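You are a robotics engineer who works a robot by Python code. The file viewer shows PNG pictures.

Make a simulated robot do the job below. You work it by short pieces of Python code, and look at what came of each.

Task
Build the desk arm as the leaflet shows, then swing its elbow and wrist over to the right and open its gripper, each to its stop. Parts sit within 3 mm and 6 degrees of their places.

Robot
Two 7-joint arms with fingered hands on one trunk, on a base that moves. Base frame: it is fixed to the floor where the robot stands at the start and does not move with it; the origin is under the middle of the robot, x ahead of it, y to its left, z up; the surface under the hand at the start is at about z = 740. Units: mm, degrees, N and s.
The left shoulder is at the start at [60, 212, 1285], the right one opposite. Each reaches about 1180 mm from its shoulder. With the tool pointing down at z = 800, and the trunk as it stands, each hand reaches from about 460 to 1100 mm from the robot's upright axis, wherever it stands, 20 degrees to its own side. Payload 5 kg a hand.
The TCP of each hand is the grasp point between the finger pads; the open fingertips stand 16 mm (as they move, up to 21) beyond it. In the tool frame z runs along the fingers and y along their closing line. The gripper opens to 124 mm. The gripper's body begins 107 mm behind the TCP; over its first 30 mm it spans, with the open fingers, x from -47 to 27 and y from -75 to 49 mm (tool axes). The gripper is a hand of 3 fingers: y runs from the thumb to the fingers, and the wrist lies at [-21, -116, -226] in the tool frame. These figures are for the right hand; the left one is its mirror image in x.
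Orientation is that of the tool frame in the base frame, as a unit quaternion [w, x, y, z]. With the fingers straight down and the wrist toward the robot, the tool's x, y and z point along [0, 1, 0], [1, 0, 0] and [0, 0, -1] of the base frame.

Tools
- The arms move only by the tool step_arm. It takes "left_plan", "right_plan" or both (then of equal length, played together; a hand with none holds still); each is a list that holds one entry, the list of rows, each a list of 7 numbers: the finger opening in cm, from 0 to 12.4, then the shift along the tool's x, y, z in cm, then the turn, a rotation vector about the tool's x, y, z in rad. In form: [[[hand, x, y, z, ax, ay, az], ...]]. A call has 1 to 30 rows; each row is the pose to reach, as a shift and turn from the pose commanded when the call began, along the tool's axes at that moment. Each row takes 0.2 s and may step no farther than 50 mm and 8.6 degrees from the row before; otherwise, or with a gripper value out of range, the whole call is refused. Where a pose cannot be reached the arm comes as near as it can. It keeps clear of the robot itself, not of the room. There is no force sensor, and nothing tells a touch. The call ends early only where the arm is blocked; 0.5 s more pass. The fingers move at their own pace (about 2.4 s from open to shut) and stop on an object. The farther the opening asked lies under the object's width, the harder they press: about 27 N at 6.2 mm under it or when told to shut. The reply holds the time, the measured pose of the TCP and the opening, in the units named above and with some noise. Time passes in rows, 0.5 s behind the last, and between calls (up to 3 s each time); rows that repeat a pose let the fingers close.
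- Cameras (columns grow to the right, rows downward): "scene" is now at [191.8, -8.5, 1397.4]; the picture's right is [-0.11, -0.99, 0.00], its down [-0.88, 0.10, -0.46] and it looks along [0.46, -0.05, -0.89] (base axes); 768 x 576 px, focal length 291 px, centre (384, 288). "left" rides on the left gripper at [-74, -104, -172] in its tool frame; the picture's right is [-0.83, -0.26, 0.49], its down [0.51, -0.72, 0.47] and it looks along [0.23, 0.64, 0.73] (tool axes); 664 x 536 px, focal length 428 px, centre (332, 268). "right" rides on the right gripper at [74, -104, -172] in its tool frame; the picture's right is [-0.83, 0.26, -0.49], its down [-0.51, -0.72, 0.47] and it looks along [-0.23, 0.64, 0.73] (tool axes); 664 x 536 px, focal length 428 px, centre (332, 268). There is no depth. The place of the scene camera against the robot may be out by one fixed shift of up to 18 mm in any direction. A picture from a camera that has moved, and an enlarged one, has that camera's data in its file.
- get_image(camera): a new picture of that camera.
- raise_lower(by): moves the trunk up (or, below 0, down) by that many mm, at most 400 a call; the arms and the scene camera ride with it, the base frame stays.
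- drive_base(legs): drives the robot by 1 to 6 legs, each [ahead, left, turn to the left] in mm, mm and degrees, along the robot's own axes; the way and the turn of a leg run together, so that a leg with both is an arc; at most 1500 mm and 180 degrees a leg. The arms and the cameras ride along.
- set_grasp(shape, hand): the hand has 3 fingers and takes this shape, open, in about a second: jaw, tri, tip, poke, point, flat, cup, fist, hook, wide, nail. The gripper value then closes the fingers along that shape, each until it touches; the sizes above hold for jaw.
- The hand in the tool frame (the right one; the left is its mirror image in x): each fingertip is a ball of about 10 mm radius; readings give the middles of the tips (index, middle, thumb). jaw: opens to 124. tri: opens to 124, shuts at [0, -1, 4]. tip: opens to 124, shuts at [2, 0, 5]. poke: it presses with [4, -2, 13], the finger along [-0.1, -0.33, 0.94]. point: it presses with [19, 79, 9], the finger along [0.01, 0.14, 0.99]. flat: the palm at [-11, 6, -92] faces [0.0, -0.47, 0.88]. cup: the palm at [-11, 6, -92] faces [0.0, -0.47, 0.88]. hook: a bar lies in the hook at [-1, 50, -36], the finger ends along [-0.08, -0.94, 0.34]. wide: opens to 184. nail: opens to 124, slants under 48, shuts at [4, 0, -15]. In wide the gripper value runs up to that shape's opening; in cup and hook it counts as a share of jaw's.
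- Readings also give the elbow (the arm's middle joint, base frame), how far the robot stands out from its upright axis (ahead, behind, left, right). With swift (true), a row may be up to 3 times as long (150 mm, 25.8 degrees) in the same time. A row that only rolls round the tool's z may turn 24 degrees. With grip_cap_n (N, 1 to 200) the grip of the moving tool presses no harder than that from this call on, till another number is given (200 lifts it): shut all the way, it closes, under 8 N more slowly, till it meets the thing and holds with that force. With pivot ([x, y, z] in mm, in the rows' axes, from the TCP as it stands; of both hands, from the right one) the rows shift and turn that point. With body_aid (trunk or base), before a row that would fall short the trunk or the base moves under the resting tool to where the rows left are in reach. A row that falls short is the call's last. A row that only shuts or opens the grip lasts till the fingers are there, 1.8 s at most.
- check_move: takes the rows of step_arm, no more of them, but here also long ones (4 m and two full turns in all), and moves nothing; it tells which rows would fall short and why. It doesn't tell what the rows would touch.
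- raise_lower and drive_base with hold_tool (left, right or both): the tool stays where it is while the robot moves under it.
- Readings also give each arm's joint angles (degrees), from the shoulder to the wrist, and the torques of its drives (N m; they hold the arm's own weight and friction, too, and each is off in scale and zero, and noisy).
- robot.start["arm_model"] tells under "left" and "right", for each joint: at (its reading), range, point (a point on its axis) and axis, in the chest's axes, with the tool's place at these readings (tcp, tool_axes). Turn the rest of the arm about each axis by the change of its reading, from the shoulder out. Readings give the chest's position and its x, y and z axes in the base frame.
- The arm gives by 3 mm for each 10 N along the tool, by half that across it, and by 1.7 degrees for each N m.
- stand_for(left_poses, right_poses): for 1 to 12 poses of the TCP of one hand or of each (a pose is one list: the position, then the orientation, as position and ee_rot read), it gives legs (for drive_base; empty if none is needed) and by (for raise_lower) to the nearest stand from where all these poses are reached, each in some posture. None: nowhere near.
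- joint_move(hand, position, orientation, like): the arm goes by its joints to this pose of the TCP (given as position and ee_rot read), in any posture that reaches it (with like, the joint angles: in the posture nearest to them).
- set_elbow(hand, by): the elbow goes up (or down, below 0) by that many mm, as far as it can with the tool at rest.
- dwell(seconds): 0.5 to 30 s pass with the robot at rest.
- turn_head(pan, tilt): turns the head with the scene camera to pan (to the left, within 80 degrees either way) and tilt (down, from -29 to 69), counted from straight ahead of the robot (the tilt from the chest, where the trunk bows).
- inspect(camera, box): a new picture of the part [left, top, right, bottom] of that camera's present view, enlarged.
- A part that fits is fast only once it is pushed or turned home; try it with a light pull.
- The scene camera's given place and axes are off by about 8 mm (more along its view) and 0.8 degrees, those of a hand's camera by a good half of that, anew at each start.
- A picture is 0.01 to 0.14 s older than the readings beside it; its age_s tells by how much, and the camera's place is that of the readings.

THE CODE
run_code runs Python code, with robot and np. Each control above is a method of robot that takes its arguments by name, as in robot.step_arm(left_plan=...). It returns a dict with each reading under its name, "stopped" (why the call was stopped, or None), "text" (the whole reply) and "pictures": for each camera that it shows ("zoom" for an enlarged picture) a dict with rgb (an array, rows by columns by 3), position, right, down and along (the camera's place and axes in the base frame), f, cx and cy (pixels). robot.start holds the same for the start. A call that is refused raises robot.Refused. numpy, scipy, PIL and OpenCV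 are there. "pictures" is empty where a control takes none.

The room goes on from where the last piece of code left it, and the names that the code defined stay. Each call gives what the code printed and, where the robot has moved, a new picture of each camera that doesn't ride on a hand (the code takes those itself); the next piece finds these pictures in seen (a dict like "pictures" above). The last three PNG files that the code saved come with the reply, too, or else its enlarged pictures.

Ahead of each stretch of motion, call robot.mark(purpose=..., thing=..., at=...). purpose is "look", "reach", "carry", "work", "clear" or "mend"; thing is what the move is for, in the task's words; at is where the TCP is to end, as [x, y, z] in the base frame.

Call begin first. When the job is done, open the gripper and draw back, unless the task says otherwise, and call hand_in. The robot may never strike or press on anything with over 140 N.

Request:
begin()

```text
The code runs in /workdir/runs/start0.
clock: 0.0
left_position: [658.5, 216.9, 990.7]
left_ee_rot: [0.0, 0.707, 0.707, 0.0]
left_gripper_width: 123.6
left_shape: jaw
left_fingertips: [[-8.8, 70.3, 3.6], [15.8, 71.1, 4.9], [-0.1, -71.9, 1.9]]
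left_joint angles: [49.8, 31.0, -16.8, 125.1, 26.5, -103.1, 30.9]
left_joint torques: [31.45, 10.07, 13.1, 7.36, -0.43, 1.06, 0.17]
left_elbow: [279.8, 449.0, 930.4]
right_position: [600.2, -241.1, 1040.2]
right_ee_rot: [-0.001, 0.707, 0.707, 0.0]
right_gripper_width: 123.4
right_shape: jaw
right_fingertips: [[9.5, 70.9, 4.5], [-15.8, 72.4, 4.6], [0.8, -72.0, 1.6]]
right_joint angles: [67.2, 60.0, -39.9, 133.8, -132.2, 90.9, -123.8]
right_joint torques: [25.97, 14.69, 15.62, 2.78, -0.94, -0.83, 0.16]
right_elbow: [261.3, -614.2, 1115.8]
trunk travel left (down, up): [-475.0, 88.0]
robot x, y, heading: [1.7, -0.4, -0.2]
stands out: [754.0, 260.0, 538.0, 706.0]
chest position: [41.7, 1.0, 1292.4]
chest axes: [[0.9209, 0.0, -0.3898], [0.0, 1.0, 0.0], [0.3898, 0.0, 0.9209]]
head pan, tilt: [-6.4, 62.7]
at 0 s; pictures: scene
```

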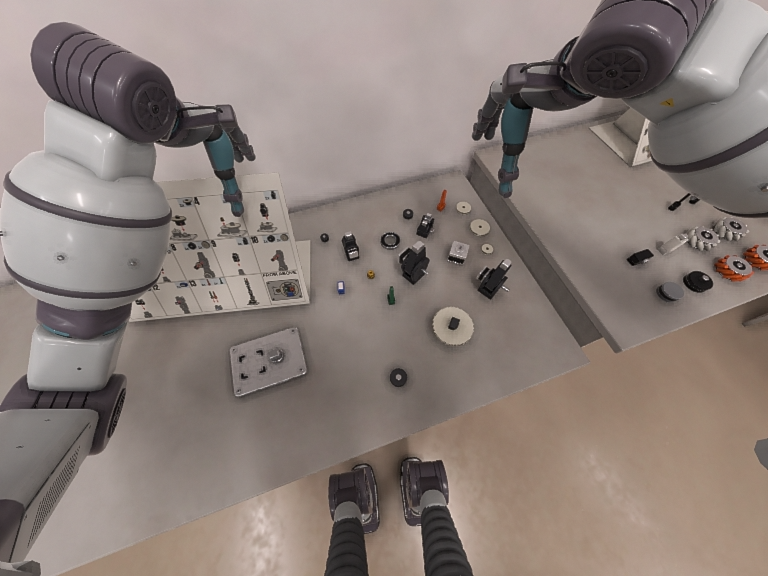

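```python
print(robot.start.keys())
print(robot.start['text'])
from PIL import Image
def save(p,name):
    Image.fromarray(p['rgb']).save(name)
r=robot.inspect(camera='scene',box=[120,165,320,325]); save(r['pictures']['zoom'],'a.png'); print(r['text'], r['pictures']['zoom']['rgb'].shape)
r=robot.inspect(camera='scene',box=[310,180,520,340]); save(r['pictures']['zoom'],'b.png')
r=robot.inspect(camera='scene',box=[210,290,490,410]); save(r['pictures']['zoom'],'c.png')
print({k:v for k,v in r['pictures']['zoom'].items() if k!='rgb'})
print(robot.start['arm_model'])
```

```text
dict_keys(['stopped', 'text', 'clock', 'left_position', 'left_ee_rot', 'left_gripper_width', 'left_shape', 'left_fingertips', 'left_joint angles', 'left_joint torques', 'left_elbow', 'right_position', 'right_ee_rot', 'right_gripper_width', 'right_shape', 'right_fingertips', 'right_joint angles', 'right_joint torques', 'right_elbow', 'trunk travel left (down, up)', 'robot x, y, heading', 'stands out', 'chest position', 'chest axes', 'head pan, tilt', 'pictures', 'arm_model'])
clock: 0.0
left_position: [658.5, 216.9, 990.7]
left_ee_rot: [0.0, 0.707, 0.707, 0.0]
left_gripper_width: 123.6
left_shape: jaw
left_fingertips: [[-8.8, 70.3, 3.6], [15.8, 71.1, 4.9], [-0.1, -71.9, 1.9]]
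left_joint angles: [49.8, 31.0, -16.8, 125.1, 26.5, -103.1, 30.9]
left_joint torques: [31.45, 10.07, 13.1, 7.36, -0.43, 1.06, 0.17]
left_elbow: [279.8, 449.0, 930.4]
right_position: [600.2, -241.1, 1040.2]
right_ee_rot: [-0.001, 0.707, 0.707, 0.0]
right_gripper_width: 123.4
right_shape: jaw
right_fingertips: [[9.5, 70.9, 4.5], [-15.8, 72.4, 4.6], [0.8, -72.0, 1.6]]
right_joint angles: [67.2, 60.0, -39.9, 133.8, -132.2, 90.9, -123.8]
right_joint torques: [25.97, 14.69, 15.62, 2.78, -0.94, -0.83, 0.16]
right_elbow: [261.3, -614.2, 1115.8]
trunk travel left (down, up): [-475.0, 88.0]
robot x, y, heading: [1.7, -0.4, -0.2]
stands out: [754.0, 260.0, 538.0, 706.0]
chest position: [41.7, 1.0, 1292.4]
chest axes: [[0.9209, 0.0, -0.3898], [0.0, 1.0, 0.0], [0.3898, 0.0, 0.9209]]
head pan, tilt: [-6.4, 62.7]
3.60 times; it has an f, cx and cy of its own (576, 768, 3)
{'position': array([ 191.8,   -8.5, 1397.4]), 'right': array([-0.1113, -0.9938,  0.    ]), 'down': array([-0.8833,  0.0989, -0.4582]), 'along': array([ 0.4553, -0.051 , -0.8889]), 'f': 797.7, 'cx': 477.3, 'cy': 117.9, 'age_s': 0.077}
{'left': {'at': [49.76, 31.03, -16.83, 125.13, 26.51, -103.14, 30.88], 'range': [[-66.0, 170.0], [-23.0, 147.0], [-147.0, 147.0], [2.0, 144.0], [-164.0, 164.0], [-115.0, 115.0], [-172.0, 172.0]], 'point': [[20.0, 127.9, 0.0], [20.0, 211.7, 0.0], [113.9, 285.7, -79.4], [359.2, 449.4, -242.0], [425.0, 388.8, -126.9], [491.8, 238.8, 124.6], [539.3, 238.8, 97.0]], 'axis': [[0.0, -1.0, 0.0], [0.6459, 0.0, 0.7634], [-0.6542, -0.5155, 0.5535], [0.1896, -0.8202, -0.5398], [-0.2223, 0.4996, -0.8372], [-0.2571, -0.8584, -0.4439], [-0.8653, -0.0001, 0.5013]], 'slides': [False, False, False, False, False, False, False], 'tcp': [686.2, 217.5, -38.1], 'tool_axes': [[-0.0002, 1.0, -0.0002], [0.9211, 0.0003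, 0.3893], [0.3893, -0.0001, -0.9211]]}, 'right': {'at': [67.2, 59.99, -39.89, 133.84, -132.25, 90.93, -123.78], 'range': [[-66.0, 170.0], [-23.0, 147.0], [-147.0, 147.0], [2.0, 144.0], [-164.0, 164.0], [-115.0, 115.0], [-172.0, 172.0]], 'point': [[20.0, -128.0, 0.0], [20.0, -211.7, 0.0], [86.2, -336.0, -27.8], [269.7, -614.5, -75.1], [339.1, -511.5, 1.3], [418.4, -261.9, 148.2], [466.0, -261.9, 120.7]], 'axis': [[0.0, -1.0, 0.0], [-0.3875, 0.0, -0.9219], [0.4611, -0.8659, -0.1938], [-0.364, -0.3838, 0.8486], [0.2642, 0.8312, 0.4892], [-0.4164, 0.5559, -0.7194], [0.8655, 0.0002, -0.5008]], 'slides': [False, False, False, False, False, False, False], 'tcp': [612.9, -240.5, -14.3], 'tool_axes': [[-0.0003, 1.0, -0.0001], [0.9209, 0.0003, 0.3898], [0.3898, 0.0, -0.9209]]}}
at 0 s; pictures: a.png, b.png, c.png
```

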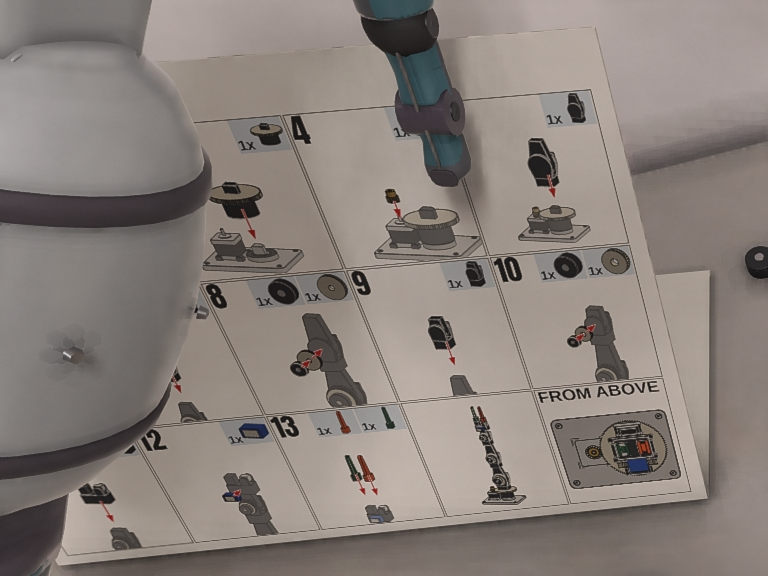

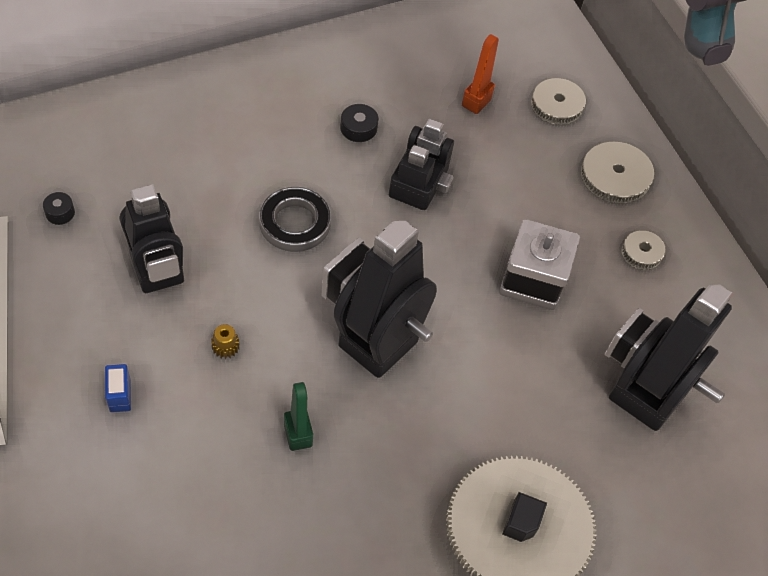

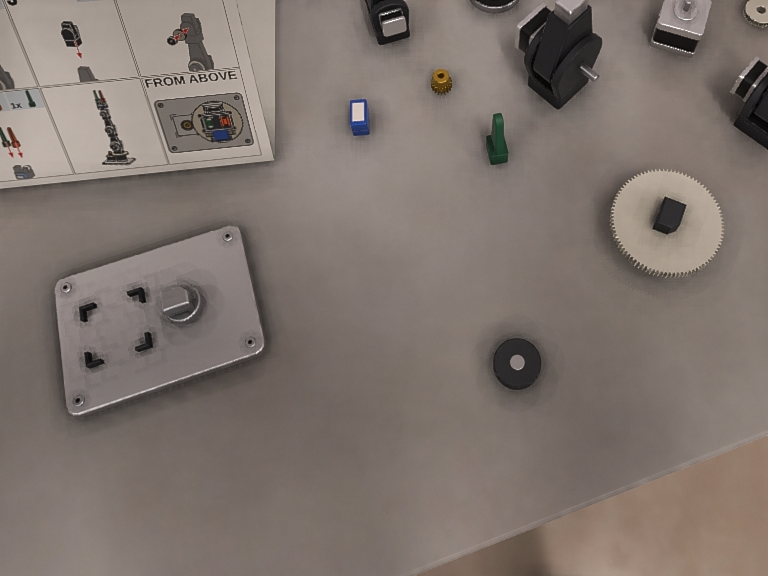

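```python
r=robot.get_image(camera='left'); save(r['pictures']['left'],'a.png'); L0=r['pictures']['left']
r=robot.get_image(camera='right'); save(r['pictures']['right'],'b.png'); R0=r['pictures']['right']
for p in (L0,R0): print({k:v for k,v in p.items() if k!='rgb'})
r=robot.inspect(camera='scene',box=[600,170,768,320]); save(r['pictures']['zoom'],'c.png')
```

```text
{'position': array([ 554.4,  143.2, 1161.5]), 'right': array([-0.2622, -0.8309, -0.4908]), 'down': array([-0.7225,  0.5061, -0.4709]), 'along': array([ 0.6397,  0.2311, -0.7331]), 'f': 427.6, 'cx': 332.0, 'cy': 268.0, 'age_s': 0.081}
{'position': array([ 495.5, -165.4, 1212.9]), 'right': array([ 0.2621, -0.83  ,  0.4922]), 'down': array([-0.7208, -0.5075, -0.4721]), 'along': array([ 0.6417, -0.231 , -0.7313]), 'f': 427.6, 'cx': 332.0, 'cy': 268.0, 'age_s': 0.076}
at 0 s; pictures: a.png, b.png, c.png
```

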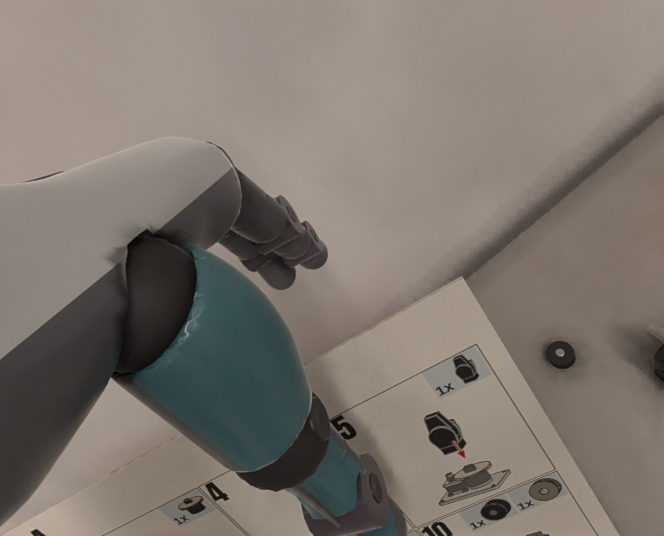

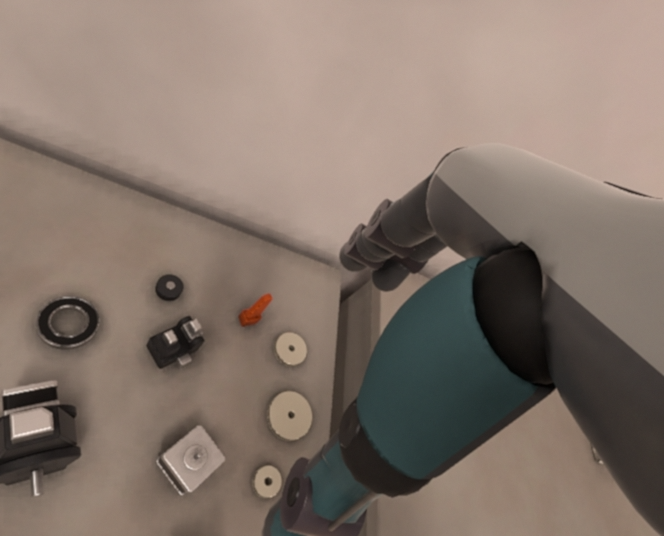

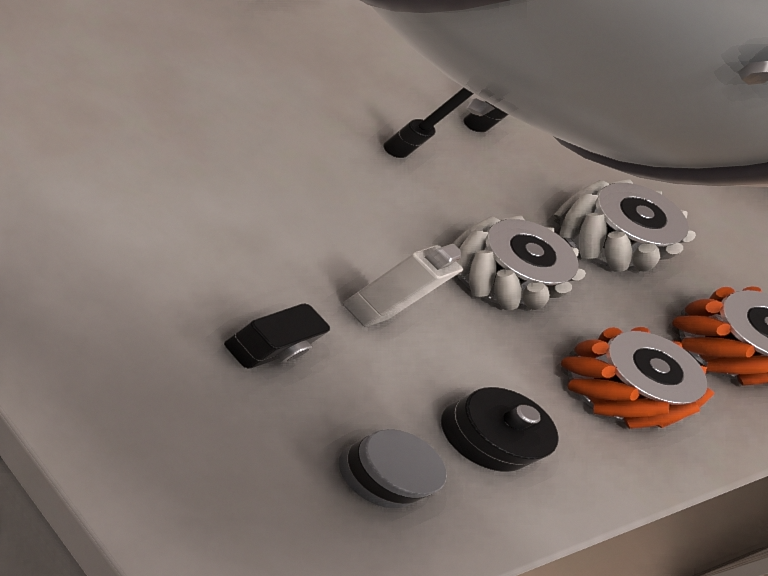

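```python
import numpy as np, cv2
from scipy.spatial.transform import Rotation as Rot
def zoom(box,name=None,cam='scene'):
    r=robot.inspect(camera=cam,box=[float(b) for b in box]); p=r['pictures']['zoom']
    if name: save(p,name)
    return p
def ray(p,u,v):
    d=p['along']+p['right']*(u-p['cx'])/p['f']+p['down']*(v-p['cy'])/p['f']
    return np.array(p['position'],float), d/np.linalg.norm(d)
def bp(p,u,v,z):
    o,d=ray(p,u,v); return o+d*(z-o[2])/d[2]
def proj(p,X):
    d=np.array(X,float)-p['position']; 
    z=d@p['along']; return np.stack([p['cx']+p['f']*(d@p['right'])/z, p['cy']+p['f']*(d@p['down'])/z],-1)
S0=robot.start['pictures']['scene']
for n,(u,v) in dict(plate=(268,362),post=(277,356),cap_big=(398,378),turntable=(453,326),shoulder=(414,270),elbow=(492,287),motor=(458,255),bearing=(390,240),wrist=(351,250),grip=(425,228),blue=(341,289),pinion=(371,275),green=(391,300),orange=(441,207),capS=(325,238),capM=(408,214),gM=(463,208),gL=(480,227),gS=(487,249),leafBR=(308,302),tabEdge1=(588,360),tabEdge2=(200,516),tabBack=(468,170)).items():
    print(n,bp(S0,u,v,740).round(0))
zoom([215,185,300,250],'a.png');zoom([230,255,310,315],'b.png');zoom([160,228,260,303],'c.png')
```

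```text
plate [372. 234. 740.]
post [383. 214. 740.]
cap_big [304. -52. 740.]
turntable [ 409. -198.  740.]
shoulder [ 573. -130.  740.]
elbow [ 501. -320.  740.]
motor [ 606. -256.  740.]
bearing [676. -79. 740.]
wrist [654.  30. 740.]
grip [ 706. -184.  740.]
blue [538.  63. 740.]
pinion [570. -17. 740.]
green [493. -60. 740.]
orange [ 779. -245.  740.]
capS [703. 100. 740.]
capM [ 763. -143.  740.]
gM [ 768. -309.  740.]
gL [ 693. -340.  740.]
gS [ 616. -339.  740.]
leafBR [511. 146. 740.]
tabEdge1 [ 296. -483.  740.]
tabEdge2 [104. 337. 740.]
tabBack [ 923. -362.  740.]
at 0 s; pictures: a.png, b.png, c.png
```

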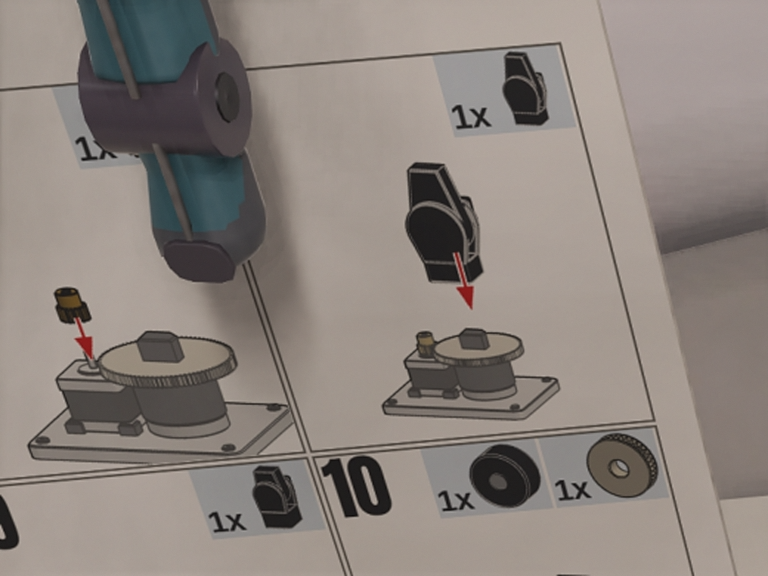

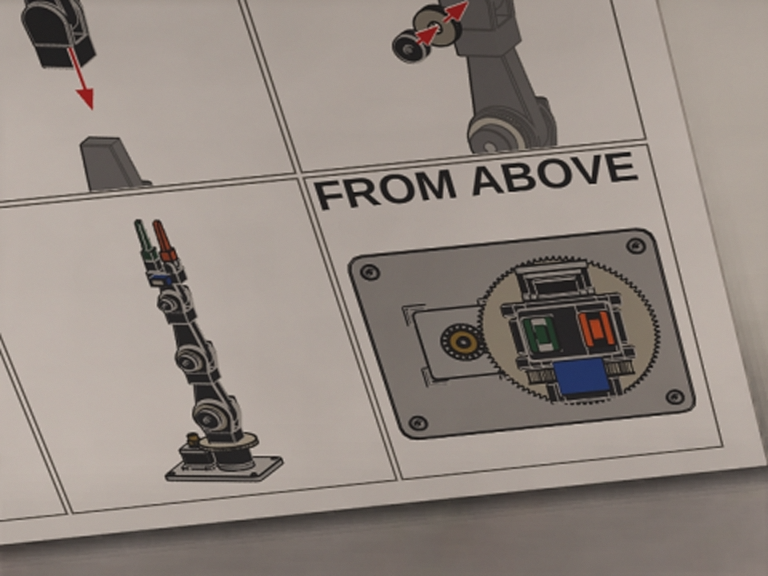

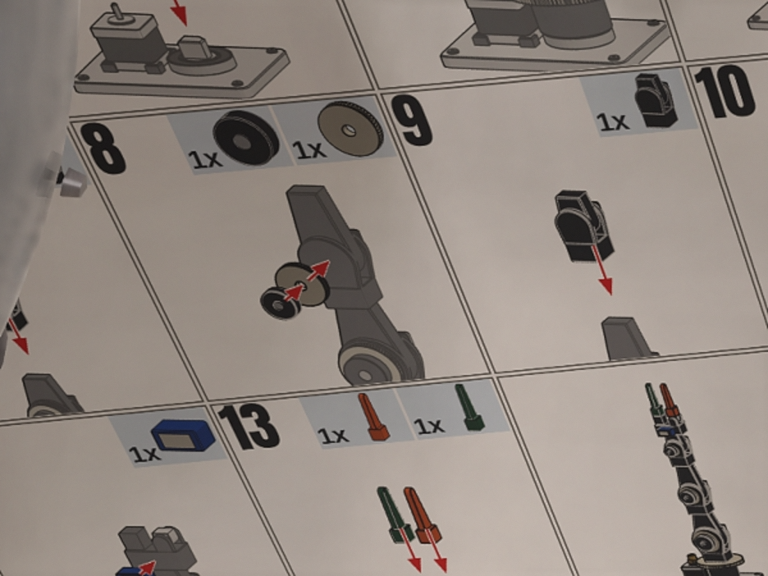

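```python
import numpy as np
from scipy.spatial.transform import Rotation as Rot, Slerp
np.set_printoptions(precision=2,suppress=True,linewidth=160)
def q2R(q): return Rot.from_quat([q[1],q[2],q[3],q[0]]).as_matrix()
def R2q(R):
    q=Rot.from_matrix(R).as_quat(); return [float(q[3]),float(q[0]),float(q[1]),float(q[2])]
def Rz(a): return Rot.from_euler('z',a,degrees=True).as_matrix()
def Rx(a): return Rot.from_euler('x',a,degrees=True).as_matrix()
def Ry(a): return Rot.from_euler('y',a,degrees=True).as_matrix()
DOWN=np.array([[0,1,0],[1,0,0],[0,0,-1.]])  # columns x,y,z
ST={'last':robot.start}
CMD={}
for h in ('left','right'):
    CMD[h]=dict(p=np.array(robot.start[h+'_position'],float),R=DOWN.copy(),g=124.)
def meas(h,r=None):
    r=r or ST['last']; return np.array(r[h+'_position'],float), q2R(r[h+'_ee_rot'])
def ang(Ra,Rb): return np.degrees(np.linalg.norm(Rot.from_matrix(Ra.T@Rb).as_rotvec()))
def resync(h):
    p,R=meas(h); CMD[h]['p']=p; CMD[h]['R']=R
def path(h,wps,start=None):
    """wps: list of dict(p,R,g,v,w,n): target pose, grip (mm), mm/row, deg/row, min rows"""
    c=start or CMD[h]; p,R,g=c['p'].copy(),c['R'].copy(),c['g']; out=[]
    for w in wps:
        p2=np.array(w.get('p',p),float); R2=w.get('R',R); g2=w.get('g',g)
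        n=int(max(w.get('n',1),np.ceil(np.linalg.norm(p2-p)/w.get('v',40)-1e-6),np.ceil(ang(R,R2)/w.get('w',8)-1e-6)))
        rv=Rot.from_matrix(R.T@R2).as_rotvec()
        for i in range(1,n+1):
            t=i/n
            out.append((p+(p2-p)*t,R@Rot.from_rotvec(rv*t).as_matrix(),g+(g2-g)*t if w.get('ramp') else g2))
        p,R,g=p2,R2,g2
    return out
def rows_of(h,poses,c=None):
    c=c or CMD[h]
    return [[float(g/10)]+[float(x) for x in c['R'].T@(p-c['p'])/10]+[float(x) for x in Rot.from_matrix(c['R'].T@R).as_rotvec()] for p,R,g in poses]
def report(hs=('left','right')):
    r=ST['last']
    for h in hs:
        p,R=meas(h)
        print(h,'pos',p,'err',p-CMD[h]['p'],'aerr',np.degrees(Rot.from_matrix(R@CMD[h]['R'].T).as_rotvec()),'w',r[h+'_gripper_width'],'q',r[h+'_joint angles'])
    if r.get('stopped'): print('STOPPED',r['stopped'])
def play(L=None,Rr=None,quiet=False,**kw):
    P={}
    if L: P['left']=list(L)
    if Rr: P['right']=list(Rr)
    n=max(len(v) for v in P.values())
    for h in P: P[h]+= [P[h][-1]]*(n-len(P[h]))
    k=int(np.ceil(n/30)); m=int(np.ceil(n/k))
    for i in range(0,n,m):
        a={h+'_plan':[rows_of(h,P[h][i:i+m])] for h in P}
        r=robot.step_arm(**a,**kw); ST['last']=r
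        for h in P:
            p,R,g=P[h][min(i+m,n)-1]; CMD[h]=dict(p=p.copy(),R=R.copy(),g=g)
        if r['stopped']:
            print(r['text']); break
    if not quiet: report(P.keys())
    return r
def go(h,wps,**kw):
    return play(**{('L' if h=='left' else 'Rr'):path(h,wps)},**kw)
def check(h,wps):
    ps=path(h,wps)
    if len(ps)>30: ps=[ps[int(i)] for i in np.linspace(0,len(ps)-1,30).round()]
    r=robot.check_move(**{h+'_plan':[rows_of(h,ps)]}); print(r['text']); return r
check('left',[dict(p=[470,500,1020])])
```

```text
every row is in reach
left fingertips at the last pose, as now bent (base frame): [[541.0, 492.0, 1015.0], [541.0, 517.0, 1014.0], [398.0, 501.0, 1017.0]]
at 0 s; pictures: scene
```

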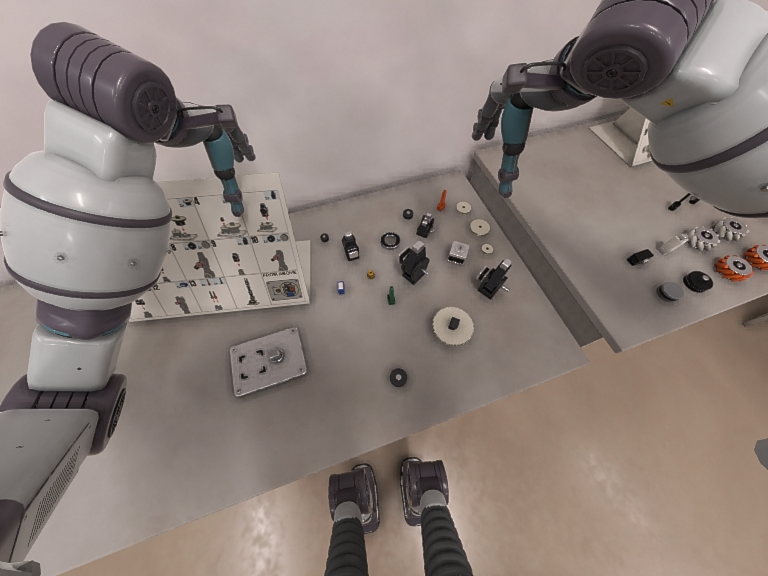

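```python
def tri(obs):
    A=np.zeros((3,3)); b=np.zeros(3); rs=[ray(*o) for o in obs]
    for o,d in rs:
        M=np.eye(3)-np.outer(d,d); A+=M; b+=M@o
    X=np.linalg.solve(A,b)
    return X,[round(float(np.linalg.norm(np.cross(X-o,d))),1) for o,d in rs]
print('leaf top right',tri([(S0,278,173),(L0,463,277)]))
print('capS',tri([(S0,325,236.5),(L0,561,352)]))
print('gM',tri([(S0,463,206.8),(R0,291,348)]))
print('gL',tri([(S0,479.3,226.2),(R0,291,415)]))
print('gS',tri([(S0,486.5,247.5),(R0,268,481)]))
print('capM',tri([(S0,408.2,212.2),(R0,171,285)]))
print(robot.start['text'][:0])
```

```text
leaf top right (array([ 644.21,  139.34, 1016.8 ]), [2.3, 2.3])
capS (array([686.79,  98.52, 764.12]), [3.4, 3.4])
gM (array([ 732.53, -287.87,  785.42]), [1.1, 1.1])
gL (array([ 664.05, -316.31,  781.65]), [1.6, 1.6])
gS (array([ 596.55, -317.65,  778.53]), [2.1, 2.1])
capM (array([ 733.75, -136.69,  780.3 ]), [0.5, 0.5])
at 0 s; pictures: none, as the robot has not moved
```

```python
def zc(u,v,name=None,cam='scene',k=6):
    W,H=(768,576) if cam=='scene' else (664,536)
    w,h=W/k,H/k
    l=min(max(u-w/2,0),W-w); t=min(max(v-h/2,0),H-h)
    return zoom([l,t,l+w,t+h],name,cam)
Z0={}
Z0['plate']=zc(268,362,'a.png'); Z0['shoulder']=zc(440,255,'b.png'); Z0['elbow']=zc(480,305,'c.png')
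Z0['wrist']=zc(362,265); Z0['grip']=zc(440,220); Z0['cap']=zc(425,345)
Z0['ltip']=zc(240,175); Z0['rtip']=zc(497,155)
for (u,v) in [(308,302),(130,322)]: print(bp(S0,u,v,745))
print(proj(S0,[[586.6,216.9,988.8]]))
```

```text
[508.25 144.39 745.  ]
[502.77 565.08 745.  ]
[[237.39 211.83]]
at 0 s; pictures: a.png, b.png, c.png
```

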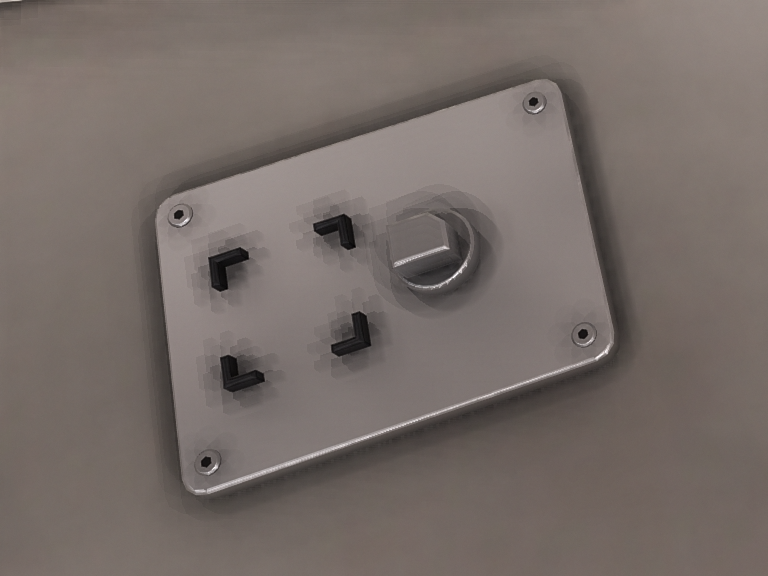

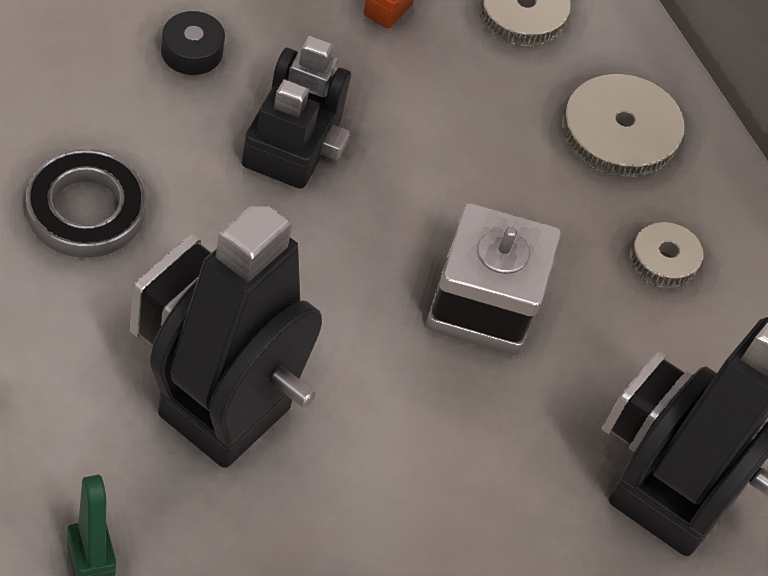

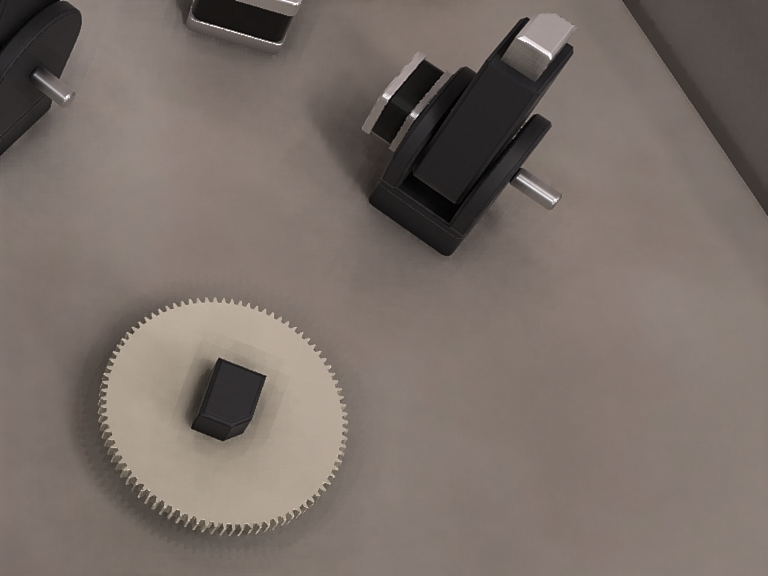

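```python
save(Z0['wrist'],'a.png');save(Z0['grip'],'b.png');save(Z0['rtip'],'c.png')
```

```text
at 0 s; pictures: a.png, b.png, c.png
```

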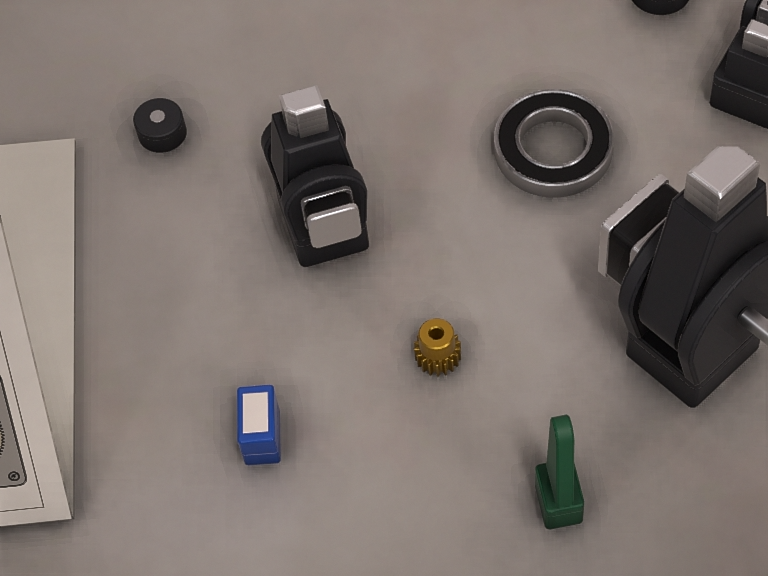

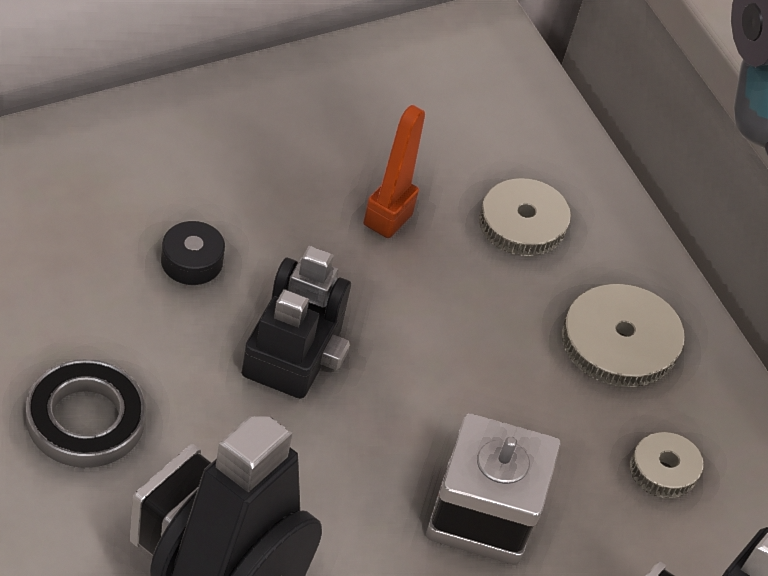

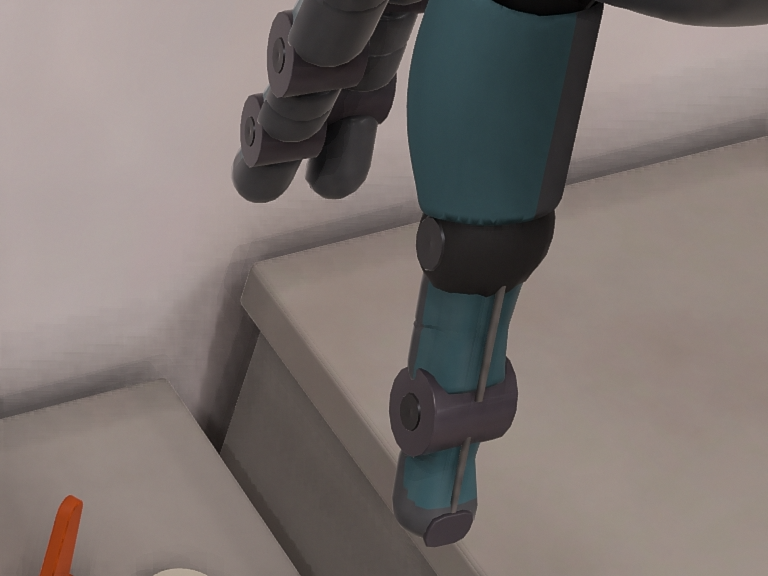

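```python
wp=[dict(p=[658.5,235,1065],v=35),dict(p=[600,330,1090]),dict(p=[450,500,1090])]
check('left',wp)
robot.mark(purpose='look',thing='leaflet',at=[450,500,1090])
r=go('left',wp)
print(r['text'])
```

```text
every row is in reach
left fingertips at the last pose, as now bent (base frame): [[521.0, 492.0, 1085.0], [521.0, 517.0, 1084.0], [378.0, 501.0, 1087.0]]
left pos [ 449.   500.4 1089. ] err [-1.   0.4 -1. ] aerr [-0.16 -0.32 -0.16] w 123.4 q [11.2, 50.7, 44.9, 135.9, 65.2, -100.2, 14.5]
clock: 3.0
left_position: [449.0, 500.4, 1089.0]
left_ee_rot: [0.003, 0.708, 0.706, 0.001]
left_gripper_width: 123.4
left_shape: jaw
left_fingertips: [[-8.8, 70.3, 3.6], [16.4, 72.5, 5.2], [-0.1, -71.9, 1.9]]
left_joint angles: [11.2, 50.7, 44.9, 135.9, 65.2, -100.2, 14.5]
left_joint torques: [12.31, 27.11, 12.35, 2.71, -0.16, 0.97, 0.14]
left_elbow: [28.6, 598.6, 1002.7]
right_position: [599.9, -241.1, 1040.4]
right_ee_rot: [-0.001, 0.707, 0.707, 0.0]
right_gripper_width: 123.9
right_shape: jaw
right_fingertips: [[9.5, 70.9, 4.5], [-15.8, 72.4, 4.6], [0.8, -72.0, 1.6]]
right_joint angles: [67.1, 60.0, -39.9, 133.8, -132.3, 90.8, -123.8]
right_joint torques: [26.03, 14.43, 15.47, 3.35, -1.02, -0.79, 0.11]
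right_elbow: [260.2, -617.3, 1118.5]
left joints allow a turn about the tool's z of: [140.0, -70.0]
trunk travel left (down, up): [-475.0, 88.0]
robot x, y, heading: [1.6, -0.4, -0.2]
stands out: [696.0, 260.0, 686.0, 706.0]
chest position: [41.4, 1.1, 1292.8]
chest axes: [[0.9212, -0.0001, -0.389], [0.0001, 1.0, -0.0001], [0.389, 0.0, 0.9212]]
head pan, tilt: [-6.4, 62.7]
at 3 s; pictures: scene
```

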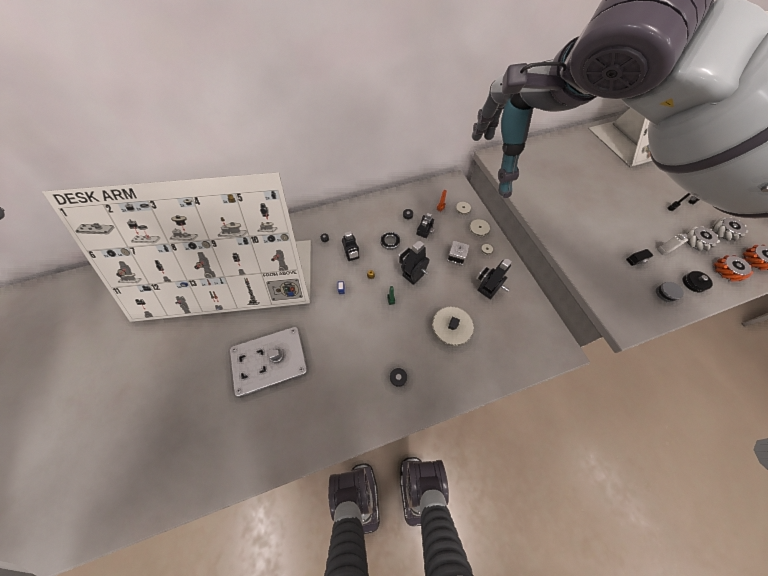

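```python
S1=seen['scene']
def ortho(pics,O,U,V,w,h,s):
    """sample plane O+U*x+V*y, x in 0..w, y in 0..h mm at s px/mm from list of pics (first that sees it)"""
    xs,ys=np.meshgrid(np.arange(int(w*s))/s,np.arange(int(h*s))/s)
    X=np.array(O,float)+xs[...,None]*np.array(U,float)+ys[...,None]*np.array(V,float)
    out=np.zeros(X.shape,np.uint8); done=np.zeros(xs.shape,bool)
    for p in pics:
        uv=proj(p,X).astype(np.float32)-0.5; H,W=p['rgb'].shape[:2]
        ok=(uv[...,0]>1)&(uv[...,0]<W-2)&(uv[...,1]>1)&(uv[...,1]<H-2)&~done
        im=cv2.remap(p['rgb'],uv[...,0],uv[...,1],cv2.INTER_CUBIC); out[ok]=im[ok]; done|=ok
    return out
LZ=[zc(u,v) for u in (100,190,270) for v in (215,285)]
# homography from scene px
src=np.float32([[44,191],[278,173],[308,302],[130,322]]); 
def leaf(x0,y0,x1,y1,s,name):
    Hm=cv2.getPerspectiveTransform(np.float32([[0,0],[420,0],[420,297],[0,297]]),src)
    xs,ys=np.meshgrid(np.arange(x0,x1,1/s),np.arange(y0,y1,1/s))
    q=cv2.perspectiveTransform(np.stack([xs,ys],-1).astype(np.float32),Hm)
    out=np.zeros(xs.shape+(3,),np.uint8); done=np.zeros(xs.shape,bool)
    for p in LZ:
        uv=np.stack([(q[...,0]-384)/S1['f']*p['f']+p['cx'],(q[...,1]-288)/S1['f']*p['f']+p['cy']],-1).astype(np.float32)
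        ok=(uv[...,0]>1)&(uv[...,0]<766)&(uv[...,1]>1)&(uv[...,1]<574)&~done
        im=cv2.remap(p['rgb'],uv[...,0],uv[...,1],cv2.INTER_CUBIC); out[ok]=im[ok]; done|=ok
    out=np.clip(out.astype(float)*1.35,0,255).astype(np.uint8)
    Image.fromarray(out).save(name)
leaf(0,0,420,120,3.6,'a.png');leaf(0,110,420,210,3.6,'b.png');leaf(0,195,420,297,3.6,'c.png')
```

```text
at 3 s; pictures: a.png, b.png, c.png
```

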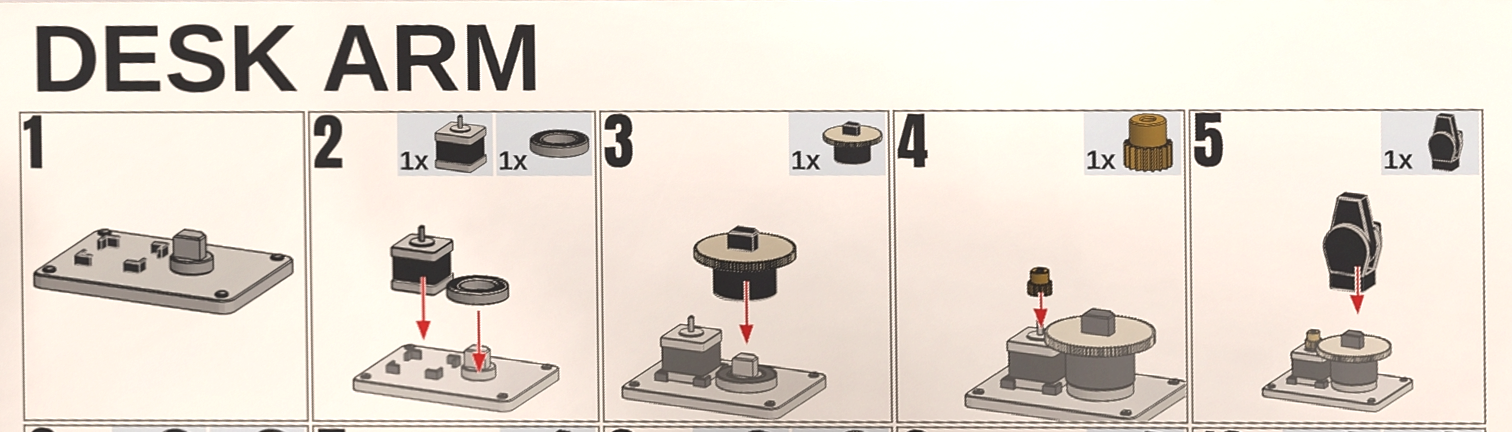

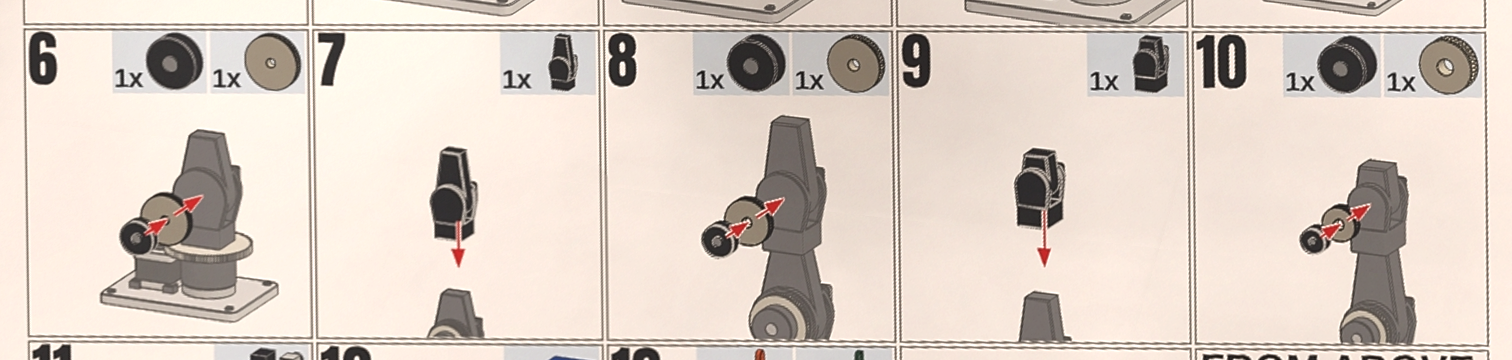

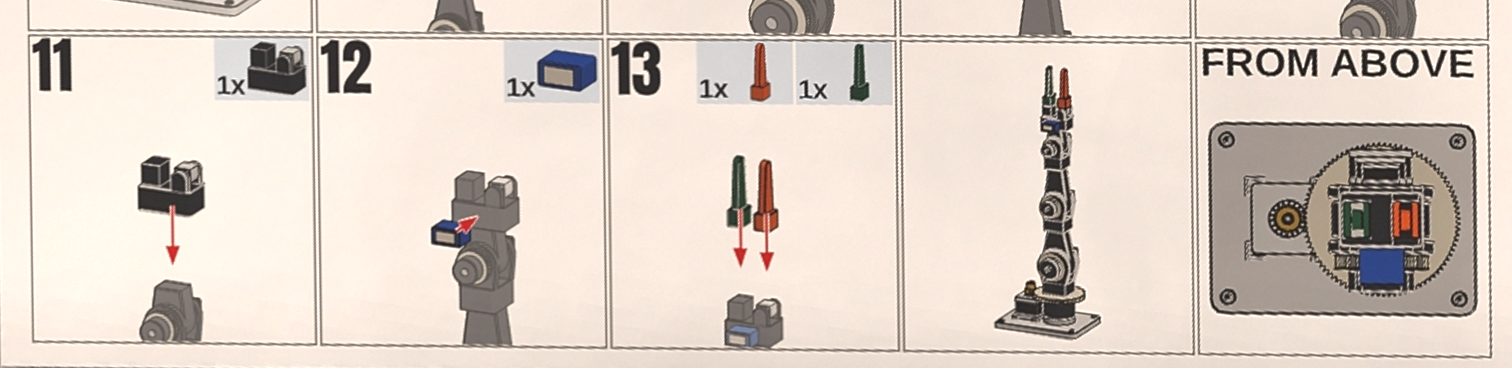

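```python
leaf(5,205,170,295,7,'a.png');leaf(165,205,420,295,6,'b.png');leaf(5,30,250,120,6,'c.png')
```

```text
at 3 s; pictures: a.png, b.png, c.png
```

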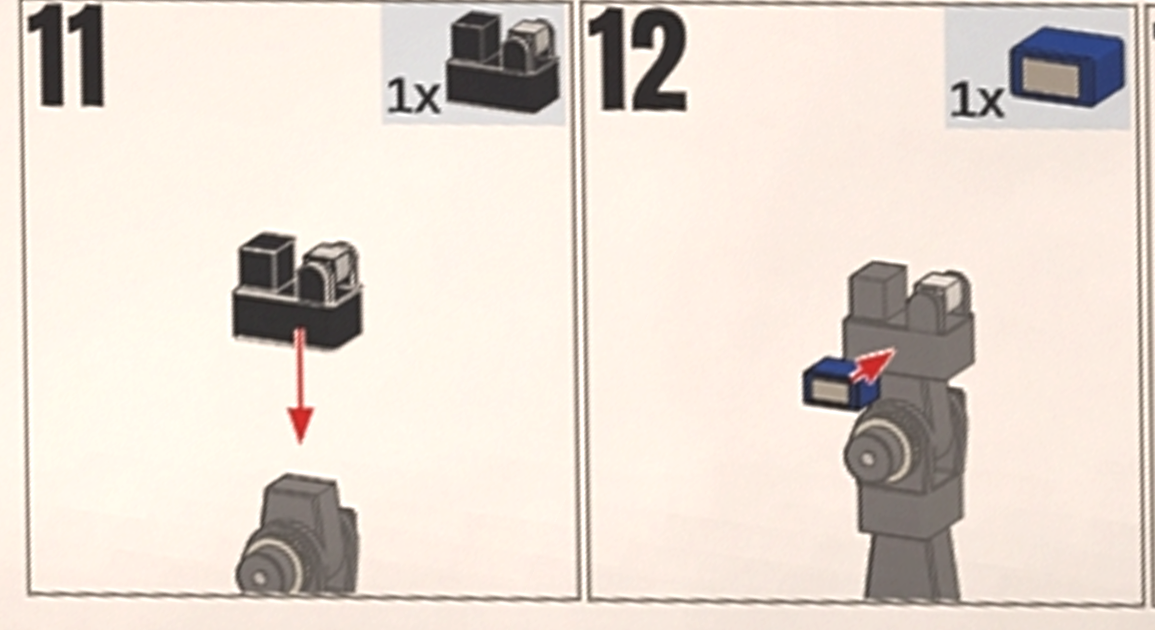

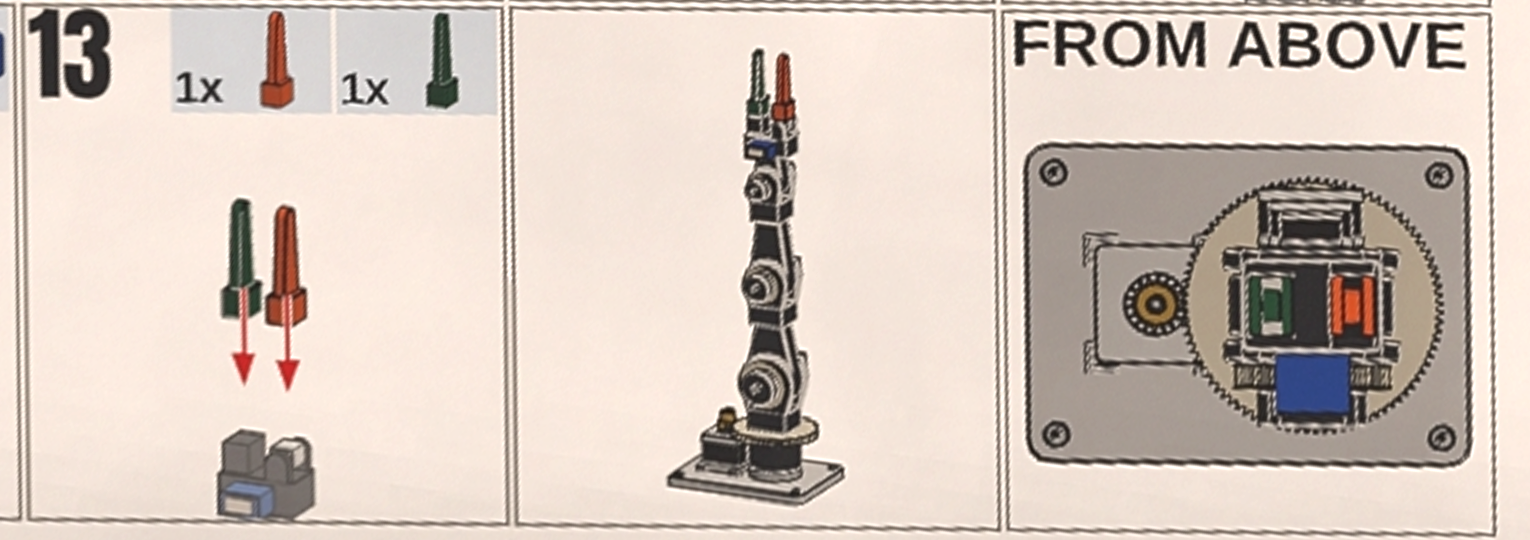

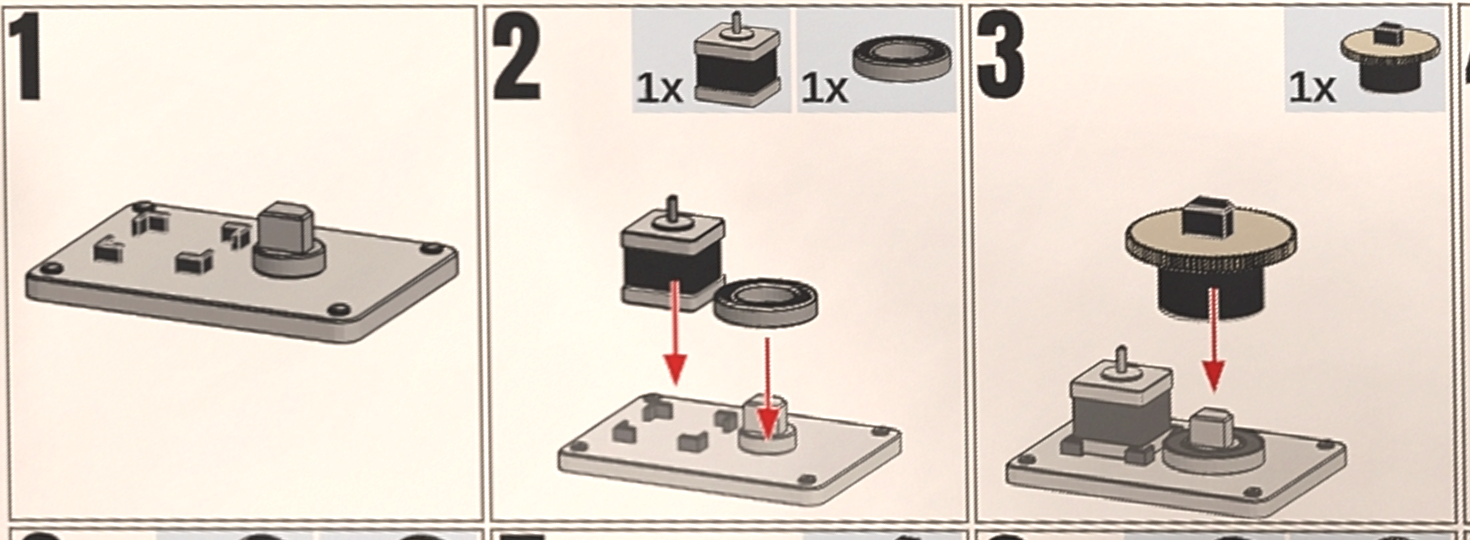

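```python
r=robot.get_image(camera='left'); L1=r['pictures']['left']; save(L1,'a.png')
ZR0={}
ZR0['a']=zc(110,330,'b.png','right',3); ZR0['b']=zc(230,400,'c.png','right',2.5)
ZR0['c']=zc(380,250,None,'right',4); ZR0['d']=zc(80,450,None,'right',4)
print(ZR0['a']['rgb'].shape, {k:v for k,v in ZR0['a'].items() if k!='rgb'})
```

```text
(536, 664, 3) {'position': array([ 495.2, -165.5, 1213. ]), 'right': array([ 0.26, -0.83,  0.49]), 'down': array([-0.72, -0.51, -0.47]), 'along': array([ 0.64, -0.23, -0.73]), 'f': 1282.9, 'cx': 996.2, 'cy': 82.0, 'age_s': 0.091}
at 3 s; pictures: a.png, b.png, c.png
```

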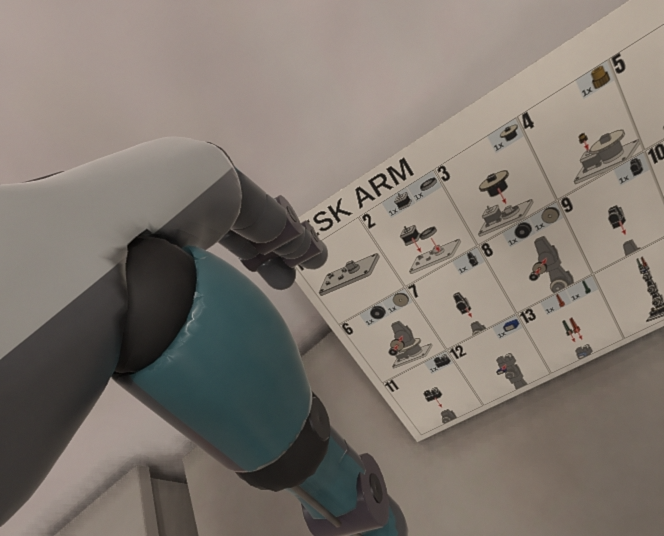

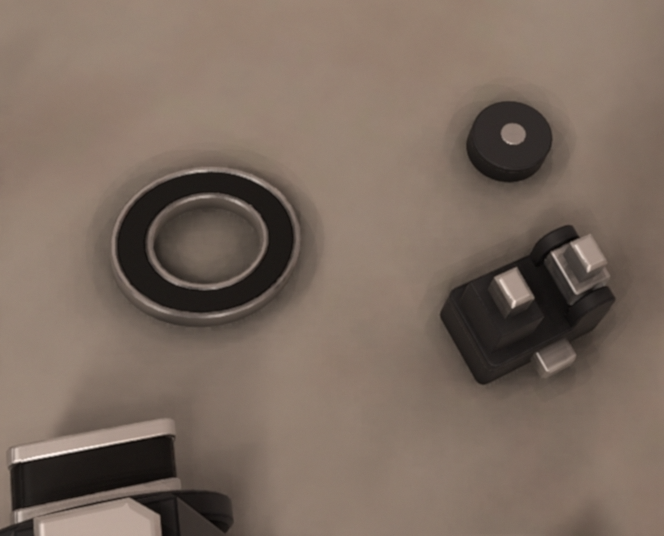

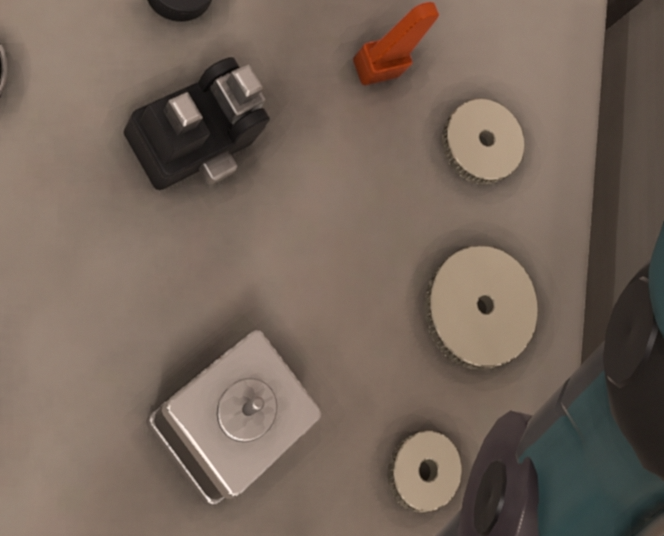

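```python
import time
t=time.time()
for cam in ('scene','right'):
    P=[];A=[]
    for i in range(4):
        r=robot.get_image(camera=cam); p=r['pictures'][cam]; P.append(p['position']);A.append(np.r_[p['along'],p['right']])
    print(np.array(P)); print(np.array(A)*1000)
print(r.keys(), r['text'], time.time()-t)
print(S0['position'],S0['along']*1000,S0['f'],S1['position'],S1['along']*1000)
```

```text
[[ 191.4   -8.4 1397.8]
 [ 191.4   -8.4 1397.8]
 [ 191.4   -8.4 1397.8]
 [ 191.4   -8.4 1397.8]]
[[ 455.5  -51.1 -888.8 -111.4 -993.8    0. ]
 [ 455.5  -51.1 -888.8 -111.4 -993.8    0. ]
 [ 455.5  -51.1 -888.8 -111.4 -993.8    0. ]
 [ 455.5  -51.1 -888.8 -111.4 -993.8    0. ]]
[[ 495.2 -165.5 1213. ]
 [ 495.2 -165.5 1213. ]
 [ 495.2 -165.5 1213. ]
 [ 495.2 -165.5 1213. ]]
[[ 641.9 -230.6 -731.2  261.8 -830.4  491.8]
 [ 641.9 -230.6 -731.2  261.8 -830.4  491.8]
 [ 641.9 -230.6 -731.2  261.8 -830.4  491.8]
 [ 641.9 -230.6 -731.2  261.8 -830.4  491.8]]
dict_keys(['stopped', 'text', 'taken', 'pictures']) taken 4.653853416442871
[ 191.8   -8.5 1397.4] [ 455.3  -51.  -888.9] 290.8 [ 191.4   -8.4 1397.8] [ 455.5  -51.1 -888.8]
at 3 s; pictures: none, as the robot has not moved
```

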